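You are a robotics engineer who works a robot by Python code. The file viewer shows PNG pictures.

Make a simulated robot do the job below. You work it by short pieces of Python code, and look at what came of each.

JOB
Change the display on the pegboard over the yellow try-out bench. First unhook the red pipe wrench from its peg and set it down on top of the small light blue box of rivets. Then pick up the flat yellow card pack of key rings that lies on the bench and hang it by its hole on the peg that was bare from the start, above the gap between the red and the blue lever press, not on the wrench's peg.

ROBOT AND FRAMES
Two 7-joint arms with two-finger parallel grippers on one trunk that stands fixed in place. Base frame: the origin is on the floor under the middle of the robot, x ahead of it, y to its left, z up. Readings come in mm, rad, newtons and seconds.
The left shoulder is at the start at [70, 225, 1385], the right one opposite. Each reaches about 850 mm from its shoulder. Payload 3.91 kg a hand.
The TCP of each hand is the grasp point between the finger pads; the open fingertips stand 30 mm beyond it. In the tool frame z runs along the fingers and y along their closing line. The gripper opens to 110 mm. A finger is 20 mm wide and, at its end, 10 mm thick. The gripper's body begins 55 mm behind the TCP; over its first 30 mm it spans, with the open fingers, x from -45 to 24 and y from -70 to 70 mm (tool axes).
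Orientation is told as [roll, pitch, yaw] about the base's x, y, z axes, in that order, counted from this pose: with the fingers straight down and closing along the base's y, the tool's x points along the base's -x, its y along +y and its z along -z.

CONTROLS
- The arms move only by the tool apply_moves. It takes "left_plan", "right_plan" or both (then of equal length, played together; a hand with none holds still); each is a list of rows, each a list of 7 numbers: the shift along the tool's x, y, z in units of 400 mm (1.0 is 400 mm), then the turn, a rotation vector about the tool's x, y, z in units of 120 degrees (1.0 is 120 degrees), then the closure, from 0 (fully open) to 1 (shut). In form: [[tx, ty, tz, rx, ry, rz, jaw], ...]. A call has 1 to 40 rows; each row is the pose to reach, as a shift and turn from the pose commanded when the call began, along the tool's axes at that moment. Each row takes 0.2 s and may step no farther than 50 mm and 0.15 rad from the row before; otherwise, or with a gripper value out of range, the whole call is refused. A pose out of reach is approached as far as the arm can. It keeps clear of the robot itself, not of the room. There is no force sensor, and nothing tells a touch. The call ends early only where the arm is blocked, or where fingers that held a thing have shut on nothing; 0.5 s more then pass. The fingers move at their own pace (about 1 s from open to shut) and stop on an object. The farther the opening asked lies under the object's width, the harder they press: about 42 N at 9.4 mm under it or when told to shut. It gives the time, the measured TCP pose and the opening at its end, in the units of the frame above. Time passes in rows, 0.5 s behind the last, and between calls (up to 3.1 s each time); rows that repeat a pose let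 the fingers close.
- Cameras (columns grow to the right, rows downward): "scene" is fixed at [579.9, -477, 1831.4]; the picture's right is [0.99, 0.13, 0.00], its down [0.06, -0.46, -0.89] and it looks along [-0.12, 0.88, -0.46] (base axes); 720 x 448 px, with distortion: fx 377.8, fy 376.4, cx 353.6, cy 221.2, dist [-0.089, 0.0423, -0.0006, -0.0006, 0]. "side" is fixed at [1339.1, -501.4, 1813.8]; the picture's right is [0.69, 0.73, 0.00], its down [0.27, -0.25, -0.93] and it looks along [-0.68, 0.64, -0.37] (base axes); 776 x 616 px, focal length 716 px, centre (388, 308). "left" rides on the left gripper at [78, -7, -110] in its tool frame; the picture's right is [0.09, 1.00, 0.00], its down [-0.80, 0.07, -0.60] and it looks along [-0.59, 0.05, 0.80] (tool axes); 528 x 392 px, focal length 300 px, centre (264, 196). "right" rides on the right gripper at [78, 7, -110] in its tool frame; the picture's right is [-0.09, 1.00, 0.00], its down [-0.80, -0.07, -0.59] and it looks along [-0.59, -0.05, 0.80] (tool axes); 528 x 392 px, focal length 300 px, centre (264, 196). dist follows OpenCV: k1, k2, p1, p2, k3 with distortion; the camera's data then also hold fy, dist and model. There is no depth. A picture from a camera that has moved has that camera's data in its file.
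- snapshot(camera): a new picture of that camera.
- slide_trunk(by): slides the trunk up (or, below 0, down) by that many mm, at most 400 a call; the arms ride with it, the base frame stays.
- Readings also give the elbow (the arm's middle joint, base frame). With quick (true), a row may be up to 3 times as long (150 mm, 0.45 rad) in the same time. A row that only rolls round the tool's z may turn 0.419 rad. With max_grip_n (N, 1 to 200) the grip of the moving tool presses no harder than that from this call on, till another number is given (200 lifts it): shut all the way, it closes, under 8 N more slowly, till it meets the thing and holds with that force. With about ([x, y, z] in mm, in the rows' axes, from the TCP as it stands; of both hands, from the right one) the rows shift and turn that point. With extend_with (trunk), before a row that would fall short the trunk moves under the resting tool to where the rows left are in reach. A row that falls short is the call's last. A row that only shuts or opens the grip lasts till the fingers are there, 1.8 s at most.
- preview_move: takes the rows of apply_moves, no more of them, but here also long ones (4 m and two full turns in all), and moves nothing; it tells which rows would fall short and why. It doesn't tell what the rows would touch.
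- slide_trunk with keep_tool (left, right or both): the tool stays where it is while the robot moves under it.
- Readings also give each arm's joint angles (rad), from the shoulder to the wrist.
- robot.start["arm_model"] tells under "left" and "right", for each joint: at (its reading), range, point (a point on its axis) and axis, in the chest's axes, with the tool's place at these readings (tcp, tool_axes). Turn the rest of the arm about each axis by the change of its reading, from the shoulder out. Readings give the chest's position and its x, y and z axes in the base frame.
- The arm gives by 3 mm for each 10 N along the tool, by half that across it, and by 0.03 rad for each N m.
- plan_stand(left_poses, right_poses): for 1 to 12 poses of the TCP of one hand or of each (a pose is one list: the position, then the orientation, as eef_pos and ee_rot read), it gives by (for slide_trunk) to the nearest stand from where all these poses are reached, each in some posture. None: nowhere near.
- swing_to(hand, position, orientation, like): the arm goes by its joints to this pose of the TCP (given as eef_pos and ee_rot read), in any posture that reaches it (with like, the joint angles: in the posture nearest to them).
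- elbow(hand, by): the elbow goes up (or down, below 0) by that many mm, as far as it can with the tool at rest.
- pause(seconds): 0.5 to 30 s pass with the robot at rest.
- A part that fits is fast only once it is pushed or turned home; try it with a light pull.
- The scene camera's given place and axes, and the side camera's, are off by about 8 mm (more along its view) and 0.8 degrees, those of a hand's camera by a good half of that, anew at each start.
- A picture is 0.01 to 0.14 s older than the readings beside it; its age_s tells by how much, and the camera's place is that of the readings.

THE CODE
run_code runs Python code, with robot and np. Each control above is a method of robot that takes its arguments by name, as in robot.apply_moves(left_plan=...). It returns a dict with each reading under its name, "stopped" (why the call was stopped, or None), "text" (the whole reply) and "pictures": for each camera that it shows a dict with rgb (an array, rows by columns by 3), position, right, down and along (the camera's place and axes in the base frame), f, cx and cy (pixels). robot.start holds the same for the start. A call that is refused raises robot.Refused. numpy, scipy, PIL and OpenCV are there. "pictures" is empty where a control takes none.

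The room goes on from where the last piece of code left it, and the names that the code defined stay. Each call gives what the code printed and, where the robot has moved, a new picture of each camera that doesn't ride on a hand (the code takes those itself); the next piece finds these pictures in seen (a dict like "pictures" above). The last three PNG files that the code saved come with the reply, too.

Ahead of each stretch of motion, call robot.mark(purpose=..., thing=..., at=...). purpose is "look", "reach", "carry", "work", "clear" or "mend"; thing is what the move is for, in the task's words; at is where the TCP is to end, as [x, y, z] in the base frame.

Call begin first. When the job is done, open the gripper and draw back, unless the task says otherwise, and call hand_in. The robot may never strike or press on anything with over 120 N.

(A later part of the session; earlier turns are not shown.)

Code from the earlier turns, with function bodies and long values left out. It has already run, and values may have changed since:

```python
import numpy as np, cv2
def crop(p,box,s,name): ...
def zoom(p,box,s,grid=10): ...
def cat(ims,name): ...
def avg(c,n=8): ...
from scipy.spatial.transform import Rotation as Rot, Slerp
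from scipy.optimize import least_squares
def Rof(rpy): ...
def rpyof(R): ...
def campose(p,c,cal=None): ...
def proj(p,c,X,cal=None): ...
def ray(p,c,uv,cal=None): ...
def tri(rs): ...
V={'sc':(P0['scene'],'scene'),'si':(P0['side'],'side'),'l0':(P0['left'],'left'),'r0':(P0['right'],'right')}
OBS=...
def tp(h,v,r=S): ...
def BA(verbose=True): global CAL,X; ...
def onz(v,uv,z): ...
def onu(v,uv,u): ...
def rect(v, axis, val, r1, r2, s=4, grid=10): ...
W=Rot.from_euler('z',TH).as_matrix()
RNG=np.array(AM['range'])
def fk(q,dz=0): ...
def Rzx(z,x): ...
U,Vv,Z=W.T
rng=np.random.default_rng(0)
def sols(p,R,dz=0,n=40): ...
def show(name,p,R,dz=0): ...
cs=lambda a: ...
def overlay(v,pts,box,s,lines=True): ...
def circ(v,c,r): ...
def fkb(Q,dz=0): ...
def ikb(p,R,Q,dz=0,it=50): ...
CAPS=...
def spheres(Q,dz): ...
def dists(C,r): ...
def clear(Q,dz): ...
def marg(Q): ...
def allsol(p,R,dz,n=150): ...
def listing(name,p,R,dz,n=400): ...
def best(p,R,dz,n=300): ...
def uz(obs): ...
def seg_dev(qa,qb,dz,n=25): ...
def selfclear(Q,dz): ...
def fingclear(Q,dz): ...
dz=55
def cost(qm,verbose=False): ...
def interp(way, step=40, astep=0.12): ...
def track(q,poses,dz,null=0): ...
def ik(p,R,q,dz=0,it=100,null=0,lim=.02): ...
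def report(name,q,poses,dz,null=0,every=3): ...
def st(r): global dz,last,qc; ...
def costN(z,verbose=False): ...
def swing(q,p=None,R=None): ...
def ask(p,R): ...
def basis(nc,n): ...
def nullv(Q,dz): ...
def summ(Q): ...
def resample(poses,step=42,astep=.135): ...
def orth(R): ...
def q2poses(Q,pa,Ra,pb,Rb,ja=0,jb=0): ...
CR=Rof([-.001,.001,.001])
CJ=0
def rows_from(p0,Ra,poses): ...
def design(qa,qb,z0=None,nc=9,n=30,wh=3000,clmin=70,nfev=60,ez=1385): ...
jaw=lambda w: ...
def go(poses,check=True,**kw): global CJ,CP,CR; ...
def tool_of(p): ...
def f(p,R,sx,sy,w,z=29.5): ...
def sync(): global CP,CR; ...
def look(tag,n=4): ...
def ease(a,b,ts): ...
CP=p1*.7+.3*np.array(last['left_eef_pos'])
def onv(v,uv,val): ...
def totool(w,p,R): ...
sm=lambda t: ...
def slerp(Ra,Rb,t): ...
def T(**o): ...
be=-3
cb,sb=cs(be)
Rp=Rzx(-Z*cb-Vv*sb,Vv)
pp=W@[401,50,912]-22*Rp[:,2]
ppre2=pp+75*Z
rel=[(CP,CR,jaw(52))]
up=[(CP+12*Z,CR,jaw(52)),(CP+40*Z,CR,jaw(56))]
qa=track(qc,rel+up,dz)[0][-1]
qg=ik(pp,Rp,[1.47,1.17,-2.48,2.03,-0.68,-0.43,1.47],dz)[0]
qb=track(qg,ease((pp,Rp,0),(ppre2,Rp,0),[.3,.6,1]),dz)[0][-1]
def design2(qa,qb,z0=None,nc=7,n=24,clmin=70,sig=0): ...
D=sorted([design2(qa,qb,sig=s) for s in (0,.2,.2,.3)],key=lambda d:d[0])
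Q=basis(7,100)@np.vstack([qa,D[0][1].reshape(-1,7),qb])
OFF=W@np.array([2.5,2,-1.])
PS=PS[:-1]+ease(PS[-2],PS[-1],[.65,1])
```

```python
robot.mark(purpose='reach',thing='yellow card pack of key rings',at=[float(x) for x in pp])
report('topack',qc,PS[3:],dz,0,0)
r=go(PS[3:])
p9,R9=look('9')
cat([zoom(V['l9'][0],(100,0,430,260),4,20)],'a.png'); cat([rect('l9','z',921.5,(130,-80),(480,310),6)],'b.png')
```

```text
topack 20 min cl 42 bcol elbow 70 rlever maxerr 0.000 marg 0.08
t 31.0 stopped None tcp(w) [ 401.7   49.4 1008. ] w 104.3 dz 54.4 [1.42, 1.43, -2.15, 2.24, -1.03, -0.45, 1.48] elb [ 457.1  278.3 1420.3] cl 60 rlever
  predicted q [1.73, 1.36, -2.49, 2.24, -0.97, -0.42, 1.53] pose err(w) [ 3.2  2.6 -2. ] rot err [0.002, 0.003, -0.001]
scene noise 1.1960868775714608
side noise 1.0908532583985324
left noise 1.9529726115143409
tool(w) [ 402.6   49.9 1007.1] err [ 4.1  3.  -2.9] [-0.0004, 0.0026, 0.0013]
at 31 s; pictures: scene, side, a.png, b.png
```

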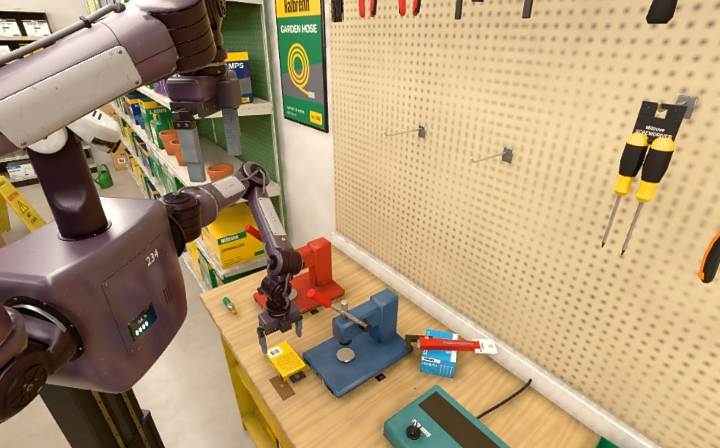

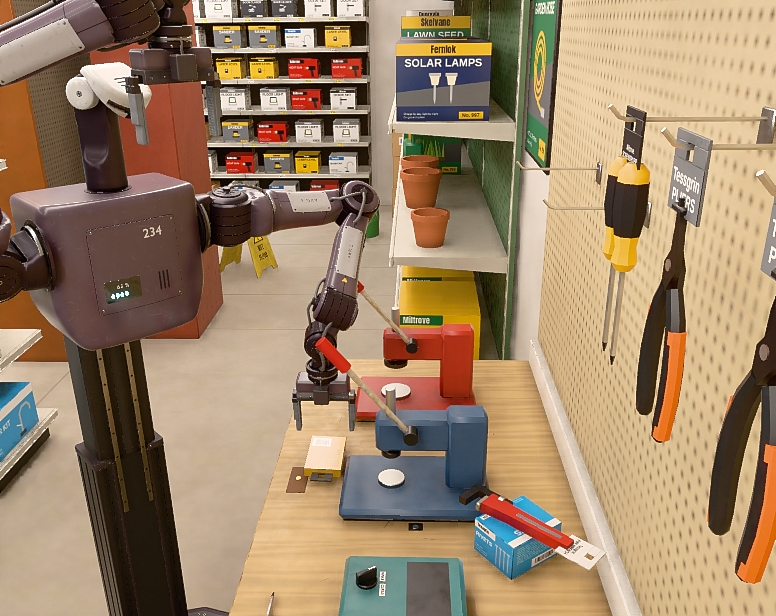

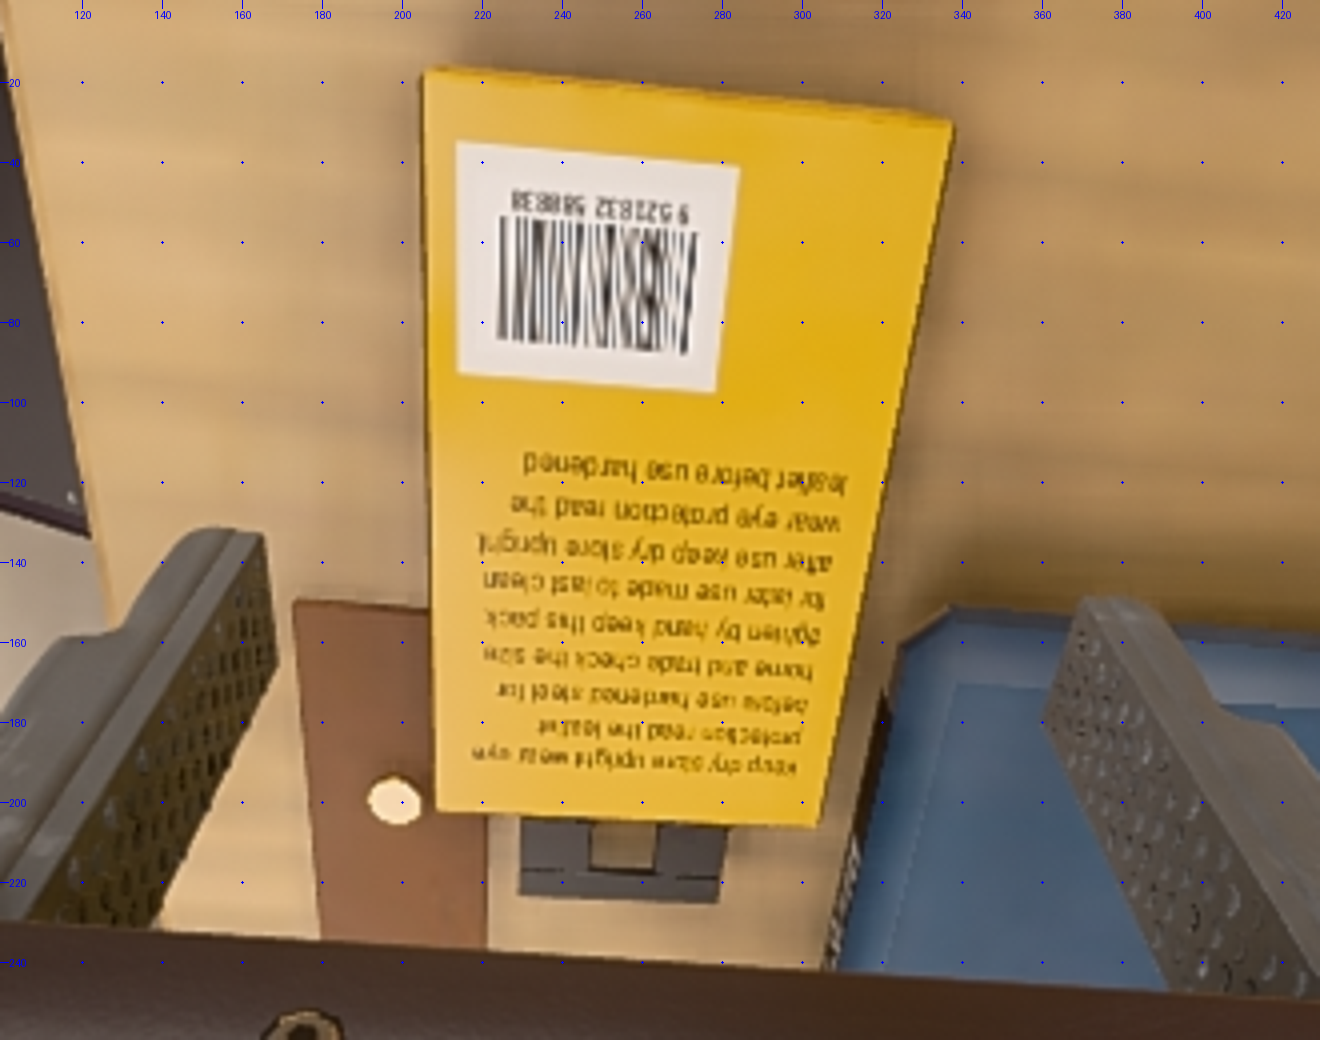

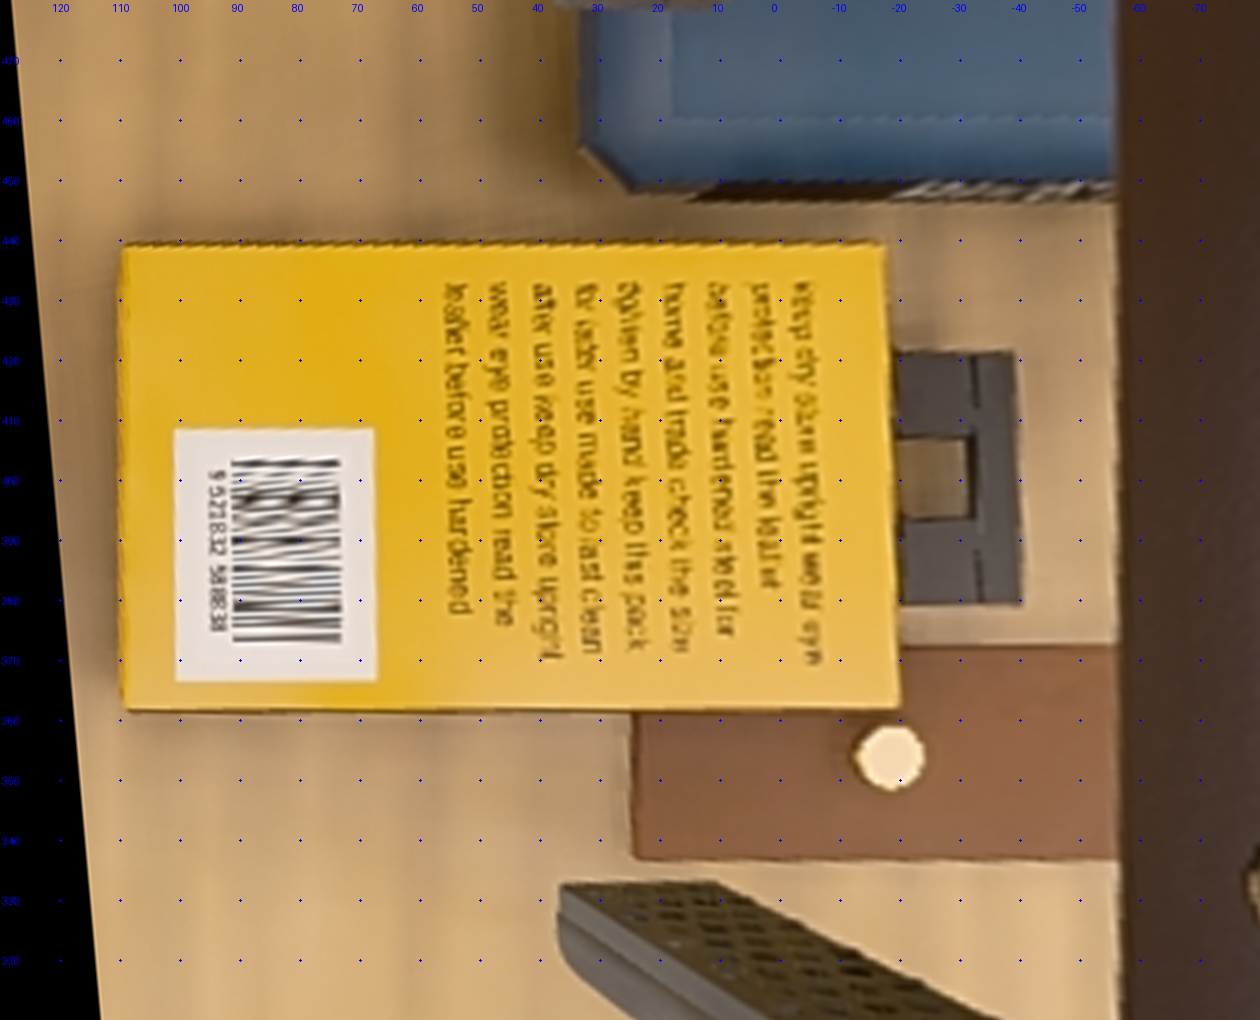

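```python
OBS['K1']['l9']=(206,18.3);OBS['K2']['l9']=(337.5,31.5);OBS['K3']['l9']=(304,206.3);OBS['K4']['l9']=(208.5,201.7);OBS['T1']['l9']=(279.2,225.2);OBS['T2']['l9']=(229.2,222.8)
for n in ['K1','K2','K3','K4','T1','T2']: print(n,end=' '); X[n]=T(**OBS[n])
Kp=np.array([X[k] for k in ['K1','K2','K3','K4']]); Kc=Kp.mean(0)
nrm=np.linalg.svd(Kp-Kc)[2][2]; nrm*=np.sign(nrm[2]); upv=(Kp[2]+Kp[3]-Kp[0]-Kp[1]); print('n',(nrm@W).round(3).tolist(),'len',np.linalg.norm(upv)/2,(upv@W/np.linalg.norm(upv)).round(3).tolist(),Kc@W)
RK=Rzx(-nrm,-upv) # pack frame like the tool's: x to the foot, z into the bench
print((np.array([X[k] for k in ['K1','K2','K3','K4','T1','T2']])-Kc)@RK)
def onpack(v,uv,depth,c=None,R=None):
    c=Kc if c is None else c; R=RK if R is None else R
    o,d=ray(*V[v],uv); o=(o-c)@R; d=d@R; return o+d*(depth-o[2])/d[2]
for dep in (8,9):
  print(dep,[onpack(v,uv,dep).round(1).tolist() for v,uv in [('l9',(246.6,217.2)),('l9',(263.4,218.2)),('l9',(279.2,225.2)),('l9',(229.2,222.8)),('si',(321,472.7)),('si',(321,477.2)),('si',(312,471.8)),('si',(332,472.7))]])
cat([zoom(V['l9'][0],(215,190,295,235),10),zoom(V['si9'][0],(298,460,348,490),15)],'a.png')
for null in (0,.02,.04):
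    ps=ease((CP,CR,0),(CP-75*Z,CR,0),[.3,.6,.85,1,1,1,1,.85,.6,.3,0]); print(report('down-up',qc,ps,dz,null,0).round(2).tolist())
```

```text
K1 [361.7 109.2 923.1] {'sc': [0.2, 0.2], 'si': [0.3, -0.3], 'l9': [-1.4, -0.7]}
K2 [440.  109.  919.9] {'sc': [0.0, 0.0], 'si': [-0.3, 0.0], 'l9': [1.3, -0.3]}
K3 [440.6 -18.9 919.4] {'sc': [-0.1, -0.1], 'si': [0.0, 0.1], 'r0': [-0.2, -0.2], 'l9': [0.6, 0.2]}
K4 [362.4 -19.2 922.5] {'sc': [-0.4, 0.1], 'si': [0.3, 0.1], 'l9': [0.4, 0.5]}
T1 [422.9 -46.8 911.1] {'sc': [-0.1, -0.1], 'si': [-0.1, 0.1], 'r0': [0.0, 0.2], 'l9': [-0.2, -0.2]}
T2 [378.7 -47.1 913.2] {'sc': [-0.5, 0.1], 'si': [0.6, 0.2], 'l9': [0.1, 0.7]}
n [0.04, -0.004, 0.999] len 128.13584110008955 [0.006, -1.0, -0.004] [401.2  45.  921.2]
[[ 64.4 -39.2  -0. ]
 [ 63.7  39.2   0. ]
 [-64.2  39.1  -0. ]
 [-64.  -39.1   0. ]
 [-92.   21.6   8.8]
 [-92.1 -22.7   8.5]]
8 [[-83.9, -7.8, 8.0], [-84.3, 6.9, 8.0], [-91.5, 21.7, 8.0], [-90.9, -22.7, 8.0], [-67.8, -2.0, 8.0], [-83.6, -0.2, 8.0], [-65.9, -21.5, 8.0], [-66.1, 21.3, 8.0]]
9 [[-84.7, -7.8, 9.0], [-85.1, 7.1, 9.0], [-92.3, 21.9, 9.0], [-91.7, -22.8, 9.0], [-66.4, -2.2, 9.0], [-82.3, -0.3, 9.0], [-64.5, -21.7, 9.0], [-64.7, 21.2, 9.0]]
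down-up 11 min cl 48 bbase elbow 55 rlever maxerr 0.001 marg 0.27
[1.43, 1.42, -2.16, 2.24, -1.03, -0.45, 1.5]
down-up 11 min cl 46 rlever elbow 46 rlever maxerr 0.000 marg 0.28
[1.25, 1.43, -1.96, 2.24, -1.06, -0.46, 1.49]
down-up 11 min cl 39 rlever elbow 39 rlever maxerr 0.000 marg 0.28
[1.11, 1.44, -1.81, 2.24, -1.08, -0.46, 1.48]
at 31 s; pictures: a.png
```

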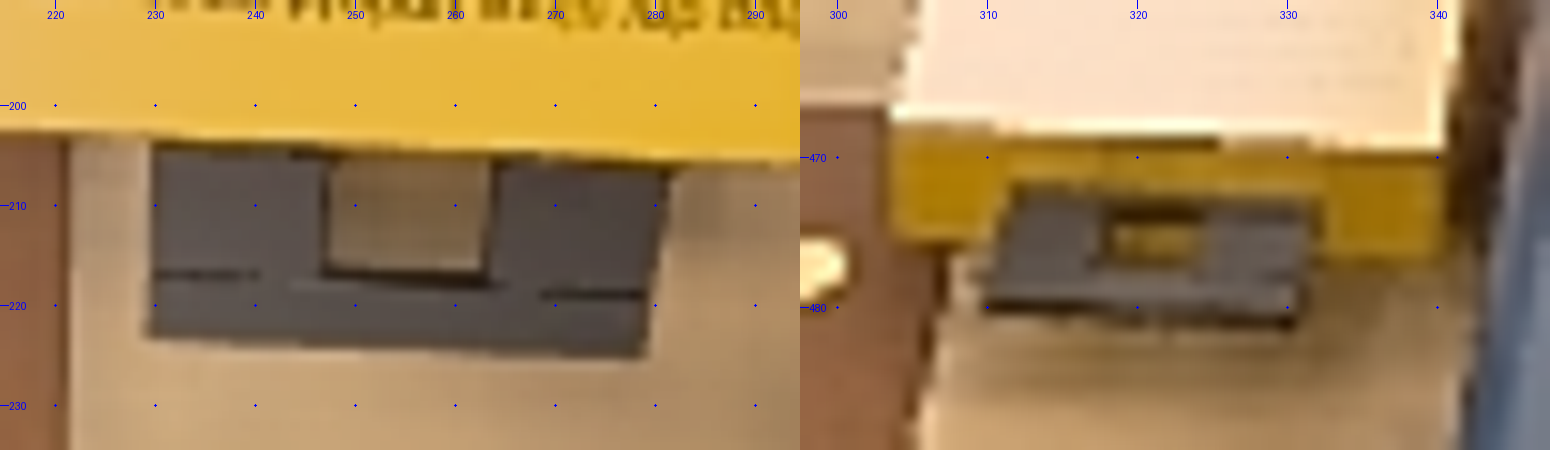

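```python
OFF=((p9-CP)+(np.array(last['left_eef_pos'])-CP))/2; print(OFF@W)
Rp=Rzx(RK[:,2]*cb-RK[:,0]*sb,RK[:,0]); pp=Kc+RK@[6,0,14.5]-30*Rp[:,2]; print(pp@W,(Rp.T@W).round(3).tolist())
robot.mark(purpose='reach',thing='yellow card pack of key rings',at=[float(x) for x in pp])
r=go(ease((CP,CR,CJ),(pp-OFF,Rp,jaw(98)),[.22,.52,.78,.93,1]))
p10,R10=look('10',2)
cat([zoom(V['l10'][0],(0,0,528,300),2.5,40)],'a.png'); cat([zoom(V['si10'][0],(270,400,380,500),7,20),zoom(V['sc10'][0],(245,310,335,410),7,20)],'b.png')
```

```text
[ 3.6  2.8 -2.4]
[401.8  49.4 936.7] [[-0.003, 0.998, 0.057], [0.999, 0.006, -0.04], [-0.04, 0.056, -0.998]]
t 32.4 stopped None tcp(w) [401.6  49.2 938.2] w 98.2 dz 54.7 [1.21, 1.27, -2.14, 2.03, -0.81, -0.44, 1.4] elb [ 472.2  245.9 1394.2] cl 50 bbase
  predicted q [1.28, 1.25, -2.22, 2.03, -0.8, -0.42, 1.43] pose err(w) [ 3.5  2.6 -0.9] rot err [0.002, -0.006, -0.001]
scene noise 1.197642325239516
side noise 1.0911264354045502
left noise 3.0349567019280626
tool(w) [402.   46.6 936.7] err [ 3.8 -0.  -2.5] [0.0015, -0.0055, 0.0014]
at 32 s; pictures: scene, side, a.png, b.png
```

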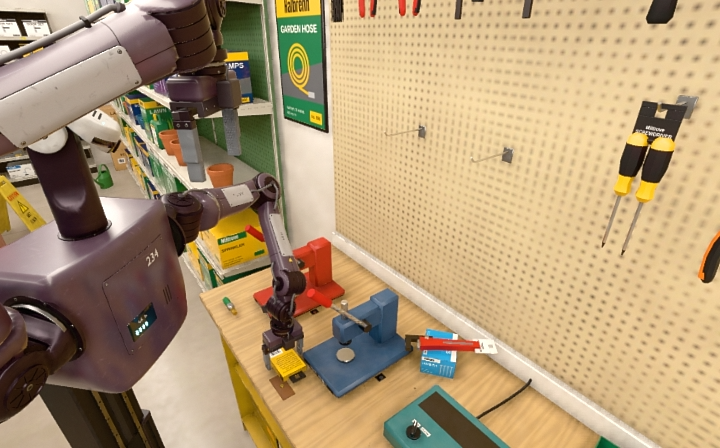

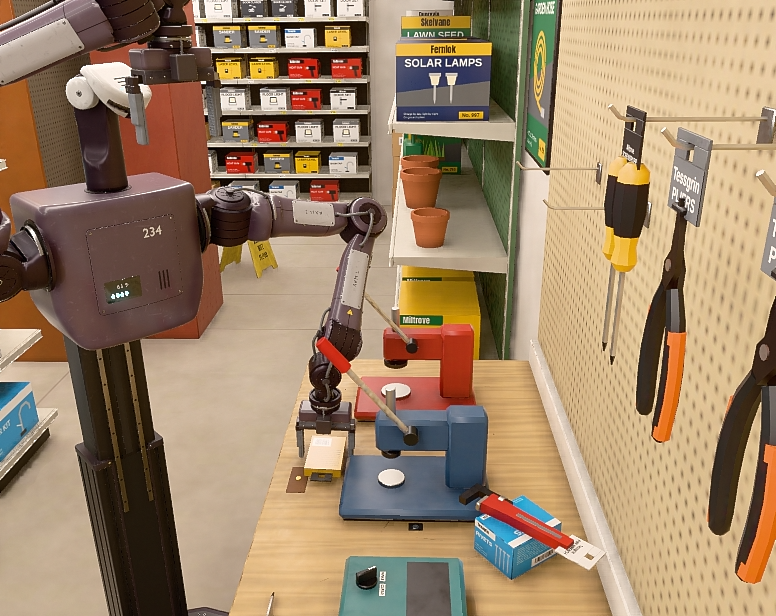

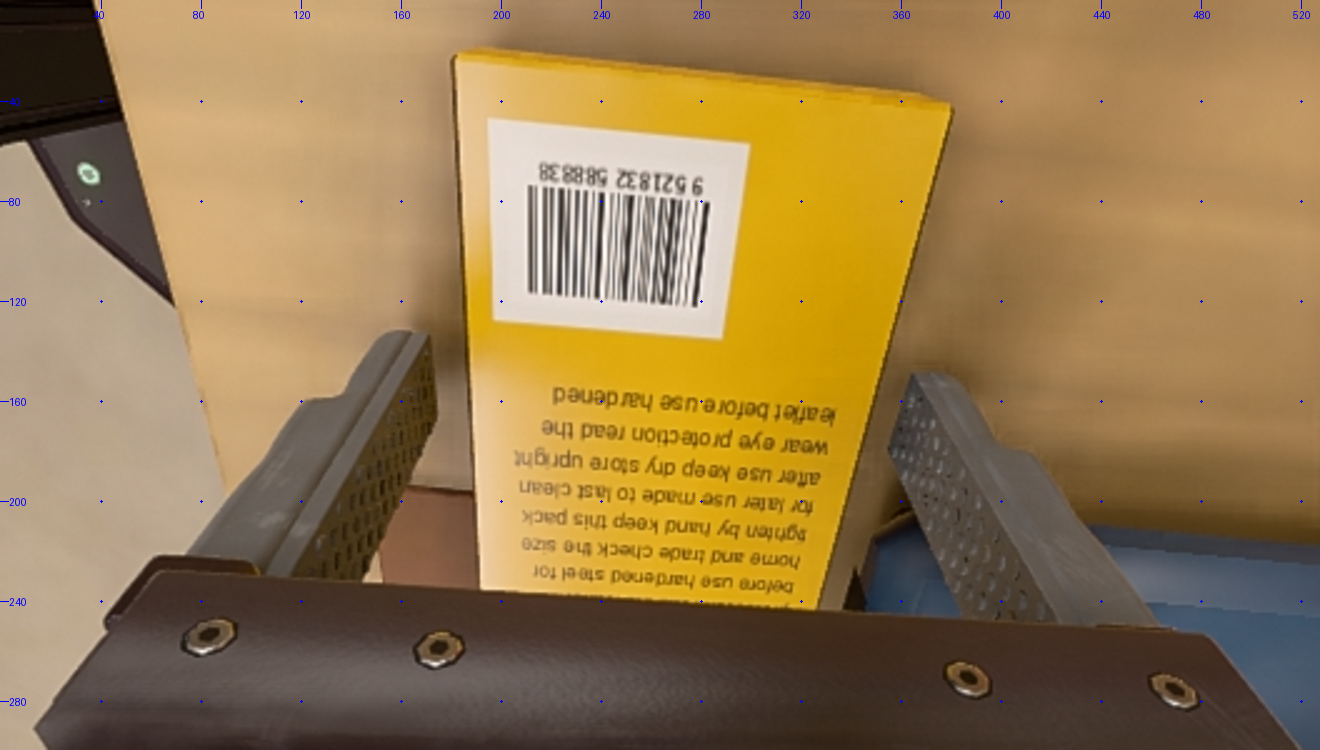

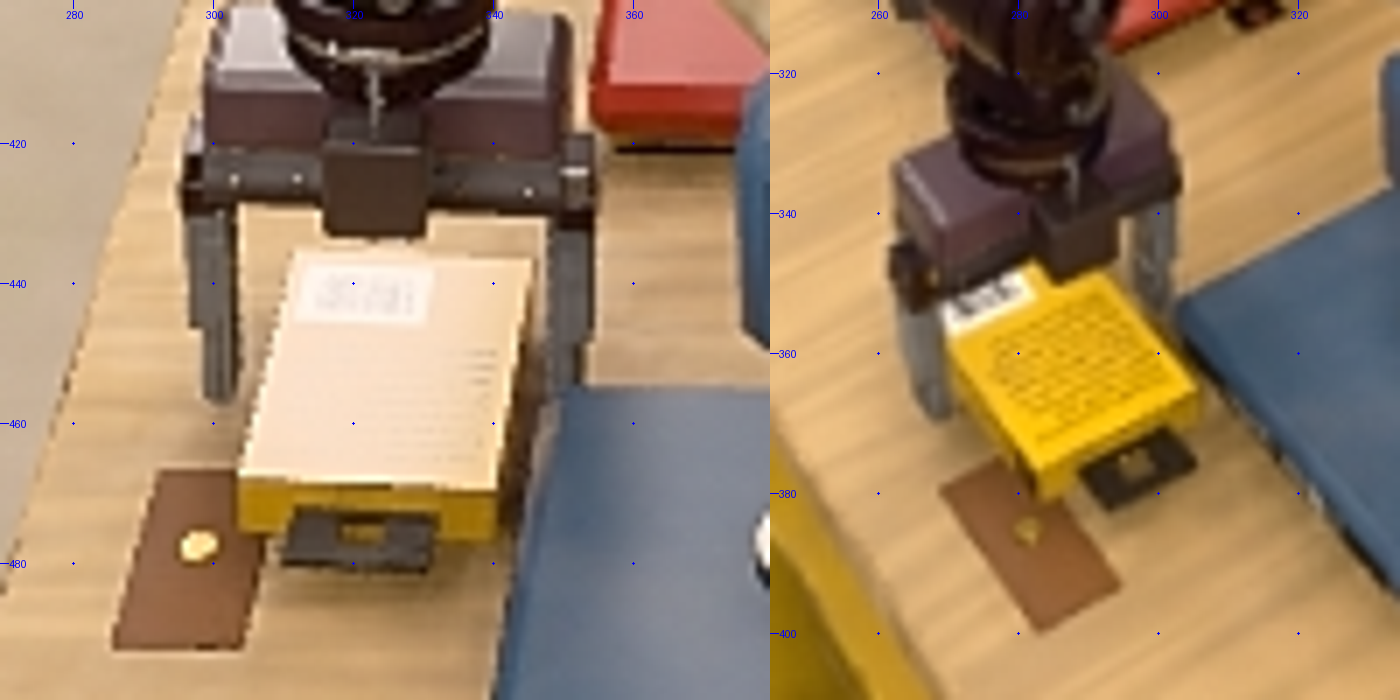

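```python
r=go([(CP,CR,1.)],max_grip_n=20)
p11,R11=look('11',3)
cat([zoom(V['l11'][0],(150,0,410,260),4.5,20)],'a.png')
Ht=Rp.T@(Kc+RK@[-77,0,9.6]-pp); print('hole in tool',Ht)
def Rhang(lean,yaw=0):
    c1,s1=cs(be-lean); return Rot.from_euler('z',np.radians(yaw)).as_matrix()@Rzx(U*c1+Z*s1,-Z)
for lean,yaw in ((15,0),(15,-6),(12,0)):
    Rh=Rhang(lean,yaw); Q=allsol(W@[768,47,1572]-Rh@Ht,Rh,dz,1200); Q=Q[(Q[:,4]<-.5)&(Q[:,1]>1.2)]; Q=Q[np.argsort(Q[:,2])]; print(lean,yaw)
    for i in np.linspace(0,len(Q)-1,8).astype(int): print('   ',Q[i].round(2).tolist(),(fk(Q[i],dz)[2][3]@W).round())
```

```text
t 34.4 stopped None tcp(w) [401.8  48.2 938.5] w 79.5 dz 54.7 [1.21, 1.28, -2.14, 2.03, -0.8, -0.43, 1.4] elb [ 472.7  243.  1394.5] cl 49 rlever
  predicted q [1.21, 1.26, -2.14, 2.03, -0.81, -0.43, 1.41] pose err(w) [ 3.6  1.6 -0.6] rot err [-0.004, -0.0, -0.001]
scene noise 1.1977733964822943
side noise 1.090198396995022
left noise 5.980864698408131
tool(w) [402.7  47.6 937.7] err [ 4.5  1.  -1.4] [-0.0035, -0.0028, 0.0028]
hole in tool [-82.6   0.   20.8]
15 0
    [0.4, 1.78, 0.11, 2.02, -1.37, -0.74, 2.58] [ 410.  322. 1509.]
    [0.4, 1.78, 0.11, 2.02, -1.37, -0.74, 2.58] [ 410.  322. 1509.]
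    [0.4, 1.78, 0.11, 2.02, -1.37, -0.74, 2.58] [ 410.  322. 1509.]
    [0.4, 1.78, 0.11, 2.02, -1.38, -0.74, 2.58] [ 410.  322. 1508.]
    [0.4, 1.78, 0.11, 2.02, -1.38, -0.74, 2.58] [ 410.  322. 1508.]
    [0.39, 1.75, 0.14, 2.02, -1.4, -0.76, 2.56] [ 415.  320. 1500.]
    [0.39, 1.75, 0.14, 2.02, -1.4, -0.76, 2.56] [ 415.  320. 1500.]
    [0.38, 1.73, 0.16, 2.02, -1.42, -0.77, 2.56] [ 417.  319. 1495.]
15 -6
    [2.97, 1.68, -2.24, 2.02, -1.44, -0.81, 2.26] [ 427.  316. 1420.]
    [2.39, 1.66, -1.71, 2.03, -1.39, -0.78, 2.28] [ 420.  324. 1434.]
    [1.88, 1.66, -1.23, 2.03, -1.36, -0.75, 2.3] [ 414.  329. 1444.]
    [1.38, 1.69, -0.76, 2.04, -1.31, -0.72, 2.32] [ 407.  334. 1458.]
    [0.9, 1.8, -0.38, 2.06, -1.21, -0.65, 2.38] [ 390.  344. 1494.]
    [-0.56, 1.48, 1.26, 2.03, -1.4, -0.79, 2.27] [ 421.  322. 1430.]
    [-1.0, 1.49, 1.68, 2.03, -1.37, -0.77, 2.29] [ 417.  326. 1439.]
    [-1.15, 1.49, 1.81, 2.03, -1.37, -0.76, 2.29] [ 416.  328. 1442.]
12 0
    [2.97, 1.59, -2.35, 2.02, -1.45, -0.92, 2.44] [ 431.  311. 1446.]
    [2.55, 1.58, -1.93, 2.02, -1.45, -0.92, 2.44] [ 431.  312. 1448.]
    [2.01, 1.58, -1.4, 2.02, -1.44, -0.91, 2.44] [ 430.  313. 1450.]
    [1.39, 1.59, -0.78, 2.03, -1.43, -0.91, 2.45] [ 429.  314. 1452.]
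    [0.74, 1.62, -0.16, 2.03, -1.4, -0.89, 2.47] [ 424.  318. 1463.]
    [-0.32, 1.55, 0.94, 2.02, -1.45, -0.92, 2.44] [ 431.  312. 1447.]
    [-0.87, 1.56, 1.48, 2.03, -1.44, -0.92, 2.44] [ 430.  313. 1449.]
    [-1.15, 1.56, 1.76, 2.03, -1.44, -0.91, 2.44] [ 430.  313. 1450.]
at 34 s; pictures: scene, side, a.png
```

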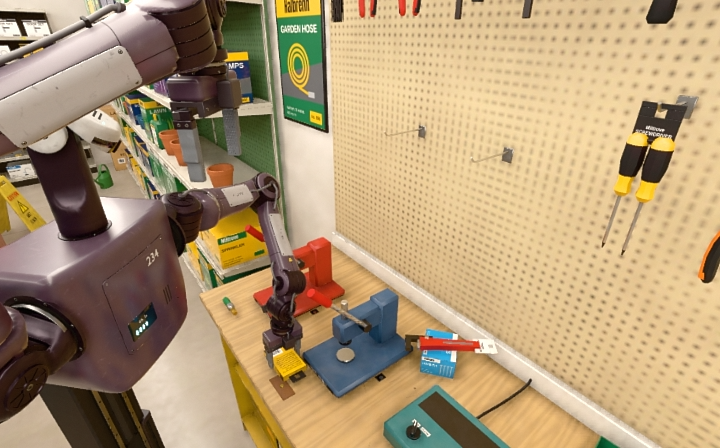

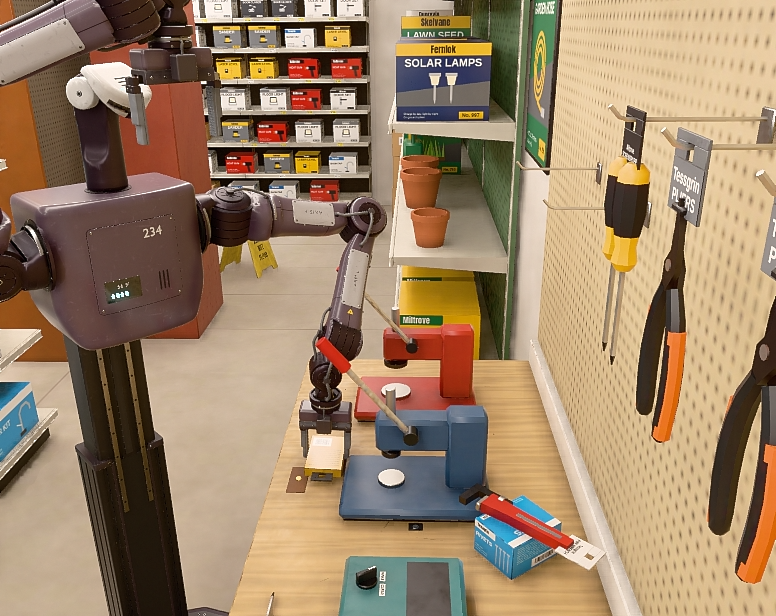

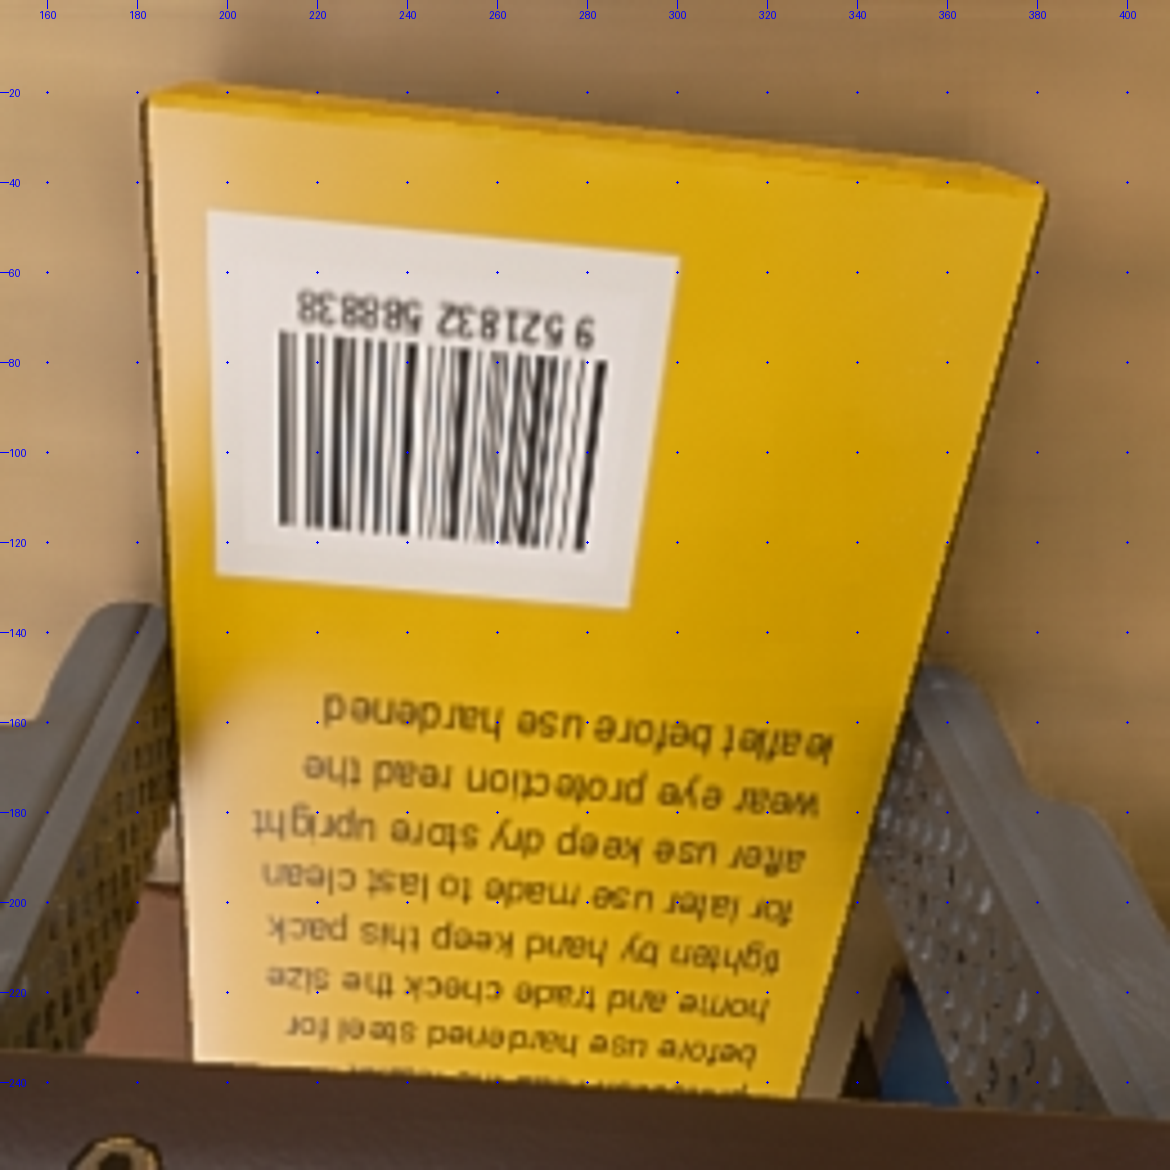

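```python
PK=np.array([[x,y,z] for x in (58,0,-70) for y in (-50 if x==0 else -40,0,50 if x==0 else 40) for z in (10,30)]+[[-98,-22,20],[-98,0,20],[-98,22,20]],float)
def packclear(Q,dz):
    a,R,_,_=fkb(Q,dz); C=(a[:,None]+PK@R.transpose(0,2,1))@W; return dists(C,np.zeros(len(PK)))
Rh=Rhang(14,-8); Hpre=W@[765,48,1574]; ph=Hpre-Rh@Ht
OFF=W@np.array([3.,2,-1.5])
def bez(Pc,t):
    Pc=np.array(Pc,float)
    while len(Pc)>1: Pc=Pc[:-1]*(1-t)+Pc[1:]*t
    return Pc[0]
def carry(c1,c2,c3,t0_,t1_):
    a=CP@W; b=(ph-OFF)@W
    dense=[(W@bez([a,a+c1,c2,b+c3,b],t),slerp(CR,Rh,.5*sm((t-t0_)/(t1_-t0_))+.5*np.clip((t-t0_)/(t1_-t0_),0,1)),1.) for t in np.linspace(0,1,100)]
    ps=resample(dense,34,.115); return ease((CP,CR,1.),ps[0],[.35])+ps[:-1]+ease(ps[-2],ps[-1],[.6,.88,1])
cands=[]
for c2 in ([600,60,1080],[650,80,1100],[600,20,1150],[700,60,1150],[560,60,1200],[650,40,1250]):
    for t0_,t1_ in ((.1,.95),(.1,.75),(.25,.95)):
        ps=carry([0,0,120],c2,[-35,0,-100],t0_,t1_); o=[]
        for null in (0,.02,.05):
            Q,E=track(qc,ps,dz,null); c,nm=clear(Q,dz); o.append((int(c[2:].min()),str(nm[2+c[2:].argmin()]),round(float(marg(Q).min()),2),round(float(np.abs(np.diff(Q,axis=0)).max()),2)))
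        pc_,pn=packclear(Q,dz)
        print(c2,t0_,t1_,len(ps),o,'pack',pc_[3:-6].min().round(),pn[3+pc_[3:-6].argmin()],Q[-1].round(2).tolist())
```

```text
[600, 60, 1080] 0.1 0.95 23 [(52, 'barm', 0.16, 0.13), (52, 'barm', 0.15, 0.12), (52, 'barm', 0.15, 0.12)] pack 0.0 barm [1.49, 1.73, -0.87, 2.07, -1.26, -0.69, 2.27]
[600, 60, 1080] 0.1 0.75 27 [(46, 'rlever', 0.06, 0.27), (48, 'rlever', 0.05, 0.25), (50, 'rlever', 0.05, 0.24)] pack 3.0 barm [1.56, 1.72, -0.94, 2.07, -1.27, -0.7, 2.27]
[600, 60, 1080] 0.25 0.95 25 [(39, 'barm', 0.15, 0.11), (39, 'barm', 0.18, 0.11), (39, 'barm', 0.21, 0.11)] pack 0.0 barm [1.49, 1.73, -0.88, 2.07, -1.26, -0.69, 2.27]
[650, 80, 1100] 0.1 0.95 23 [(51, 'barm', 0.16, 0.12), (51, 'barm', 0.18, 0.12), (51, 'barm', 0.21, 0.11)] pack 3.0 barm [1.5, 1.72, -0.88, 2.07, -1.26, -0.69, 2.27]
[650, 80, 1100] 0.1 0.75 26 [(47, 'rlever', 0.1, 0.24), (49, 'rlever', 0.1, 0.23), (50, 'rlever', 0.1, 0.23)] pack 1.0 barm [1.58, 1.72, -0.95, 2.07, -1.27, -0.7, 2.27]
[650, 80, 1100] 0.25 0.95 25 [(39, 'barm', 0.15, 0.1), (39, 'barm', 0.18, 0.1), (39, 'barm', 0.21, 0.1)] pack 0.0 barm [1.5, 1.72, -0.88, 2.07, -1.26, -0.69, 2.27]
[600, 20, 1150] 0.1 0.95 23 [(48, 'barm', 0.14, 0.11), (48, 'barm', 0.14, 0.11), (48, 'barm', 0.14, 0.1)] pack 1.0 barm [1.5, 1.72, -0.88, 2.07, -1.26, -0.69, 2.27]
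[600, 20, 1150] 0.1 0.75 26 [(51, 'barm', 0.03, 0.19), (51, 'barm', 0.03, 0.19), (51, 'barm', 0.03, 0.18)] pack 4.0 barm [1.58, 1.72, -0.95, 2.07, -1.27, -0.7, 2.27]
[600, 20, 1150] 0.25 0.95 25 [(36, 'barm', 0.15, 0.11), (36, 'barm', 0.17, 0.11), (36, 'barm', 0.18, 0.11)] pack 3.0 barm [1.5, 1.72, -0.88, 2.07, -1.26, -0.69, 2.27]
[700, 60, 1150] 0.1 0.95 23 [(46, 'barm', 0.15, 0.11), (46, 'barm', 0.18, 0.1), (46, 'barm', 0.21, 0.1)] pack 0.0 barm [1.51, 1.72, -0.89, 2.07, -1.26, -0.7, 2.27]
[700, 60, 1150] 0.1 0.75 26 [(49, 'barm', 0.14, 0.21), (49, 'barm', 0.14, 0.2), (49, 'barm', 0.14, 0.2)] pack 0.0 barm [1.59, 1.72, -0.96, 2.07, -1.27, -0.7, 2.27]
[700, 60, 1150] 0.25 0.95 26 [(36, 'barm', 0.15, 0.1), (36, 'barm', 0.17, 0.1), (36, 'barm', 0.18, 0.1)] pack 0.0 barm [1.5, 1.72, -0.88, 2.07, -1.26, -0.69, 2.27]
[560, 60, 1200] 0.1 0.95 23 [(54, 'barm', 0.08, 0.12), (54, 'barm', 0.07, 0.12), (54, 'rlever', 0.07, 0.12)] pack 16.0 barm [1.46, 1.73, -0.85, 2.07, -1.25, -0.69, 2.28]
[560, 60, 1200] 0.1 0.75 26 [(-4, 'rlever', 0.02, 0.45), (11, 'rlever', 0.02, 0.58), (37, 'rlever', 0.02, 0.74)] pack 15.0 barm [2.34, 1.69, -1.64, 2.06, -1.35, -0.75, 2.22]
[560, 60, 1200] 0.25 0.95 25 [(46, 'barm', 0.08, 0.12), (46, 'barm', 0.11, 0.12), (46, 'barm', 0.14, 0.12)] pack 15.0 barm [1.46, 1.73, -0.85, 2.07, -1.25, -0.69, 2.28]
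[650, 40, 1250] 0.1 0.95 24 [(48, 'barm', 0.15, 0.1), (48, 'barm', 0.18, 0.1), (48, 'barm', 0.17, 0.1)] pack 11.0 bram [1.48, 1.73, -0.86, 2.07, -1.26, -0.69, 2.27]
[650, 40, 1250] 0.1 0.75 26 [(50, 'barm', 0.06, 0.15), (50, 'barm', 0.05, 0.15), (50, 'barm', 0.05, 0.15)] pack 10.0 barm [1.56, 1.72, -0.94, 2.07, -1.27, -0.7, 2.27]
[650, 40, 1250] 0.25 0.95 26 [(40, 'barm', 0.03, 0.11), (40, 'barm', 0.05, 0.11), (40, 'barm', 0.08, 0.11)] pack 3.0 barm [1.48, 1.73, -0.86, 2.07, -1.26, -0.69, 2.27]
at 34 s; pictures: none, as the robot has not moved
```

```python
fing0=fingclear; fingclear=packclear
lift=[(CP+10*Z,CR,1.),(CP+35*Z,CR,1.)]
qa=track(qc,lift,dz)[0][-1]
pe=ph-OFF; pe0=pe-22*U-30*Z
qb=ik(pe0,Rh,[1.5,1.72,-0.88,2.07,-1.26,-0.69,2.27],dz)[0]
D=sorted([design2(qa,qb,sig=s,clmin=55) for s in (0,.15,.15,.25)],key=lambda d:d[0]); print([round(d[0]) for d in D]); summ(D[0][2])
Q=basis(7,100)@np.vstack([qa,D[0][1].reshape(-1,7),qb])
PS=lift+resample(q2poses(Q,lift[-1][0],CR,pe0,Rh,1,1),34,.115)+ease((pe0,Rh,1.),(pe,Rh,1.),[.6,.88,1])
for null in (0,.02,.05): report('topeg',qc,PS,dz,null,2 if null==.02 else 0)
print(robot.preview_move(left_plan=rows_from(CP,CR,PS))['text'])
print(packclear(track(qc,PS,dz)[0],dz))
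```

```text
[17047, 19147, 20736, 40742]
L 634 rot 1.97 null -0.03 manip 0.61 cl 20 self 259
   [[398, 47, 974], [410, 74, 1051], [445, 94, 1097], [497, 86, 1143], [548, 80, 1212], [579, 103, 1298], [604, 118, 1376], [652, 85, 1446]]
   null 0 [1.5, 1.81, -0.96, 2.2, -1.21, -0.71, 2.34] 0.0
   null 0.03 [1.22, 1.87, -0.74, 2.2, -1.14, -0.68, 2.38] 0.0
   null 0.1 [1.13, 1.9, -0.68, 2.21, -1.11, -0.66, 2.4] 0.0
topeg 25 min cl 45 rlever elbow 45 rlever maxerr 0.001 marg 0.09
topeg 25 min cl 46 rlever elbow 46 rlever maxerr 0.000 marg 0.09
   0 [1.22, 1.29, -2.11, 2.05, -0.85, -0.43, 1.42] [ 472.  247. 1396.] [398.  47. 949.] 51 rlever 51 0.000
   2 [1.28, 1.53, -2.04, 2.24, -0.94, -0.44, 1.44] [ 439.  302. 1423.] [ 399.   57. 1006.] 46 rlever 46 0.000
   4 [1.32, 1.87, -1.94, 2.39, -0.94, -0.37, 1.43] [ 366.  365. 1451.] [ 414.   78. 1060.] 52 rlever 52 0.000
   6 [1.34, 2.1, -1.84, 2.42, -0.9, -0.26, 1.43] [ 305.  394. 1466.] [ 448.   94. 1099.] 60 rlever 62 0.000
   8 [1.39, 2.21, -1.77, 2.42, -0.82, -0.19, 1.48] [ 273.  402. 1466.] [ 489.   88. 1136.] 55 rlever 75 0.000
   10 [1.45, 2.28, -1.69, 2.42, -0.75, -0.14, 1.56] [ 251.  407. 1460.] [ 532.   79. 1184.] 55 rlever 92 0.000
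   12 [1.5, 2.36, -1.56, 2.42, -0.75, -0.08, 1.65] [ 227.  410. 1454.] [ 562.   86. 1243.] 55 rlever 118 0.000
   14 [1.54, 2.43, -1.39, 2.42, -0.82, -0.02, 1.77] [ 206.  410. 1451.] [ 581.  105. 1304.] 63 rlever 152 0.000
   16 [1.53, 2.4, -1.17, 2.41, -0.94, -0.05, 1.94] [ 214.  410. 1456.] [ 600.  119. 1366.] 99 rlever 188 0.000
   18 [1.46, 2.22, -0.96, 2.36, -1.05, -0.21, 2.16] [ 267.  403. 1471.] [ 632.  102. 1422.] 158 rlever 197 0.000
   20 [1.34, 1.98, -0.83, 2.27, -1.13, -0.5, 2.33] [ 336.  380. 1478.] [ 672.   68. 1462.] 143 peg 171 0.000
   22 [1.28, 1.8, -0.74, 2.13, -1.2, -0.67, 2.33] [ 383.  353. 1470.] [ 710.   52. 1491.] 102 peg 147 0.000
   24 [1.28, 1.76, -0.7, 2.07, -1.22, -0.67, 2.29] [ 392.  346. 1467.] [ 718.   52. 1503.] 91 peg 142 0.000
topeg 25 min cl 45 rlever elbow 45 rlever maxerr 0.000 marg 0.08
every row is in reach
(array([ 13.6,  20.2,  51.3,  78.1,  64.8,  54.9,  53.6,  55.8,  59.8,  65.2,  78.6, 103.5, 121.6, 130.7, 140.3, 150.3, 163.7, 133.8, 104.2,  76.4,  52.5,
        33.8,  19.7,  13.1,  11.2]), array(['bench', 'bbase', 'bbase', 'barm', 'barm', 'barm', 'barm', 'barm', 'bram', 'bram', 'bram', 'bram', 'bram', 'rrod', 'rrod', 'rlever', 'peg', 'peg',
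       'peg', 'peg', 'peg', 'peg', 'peg', 'peg', 'peg'], dtype='<U7'))
at 34 s; pictures: scene, side
```

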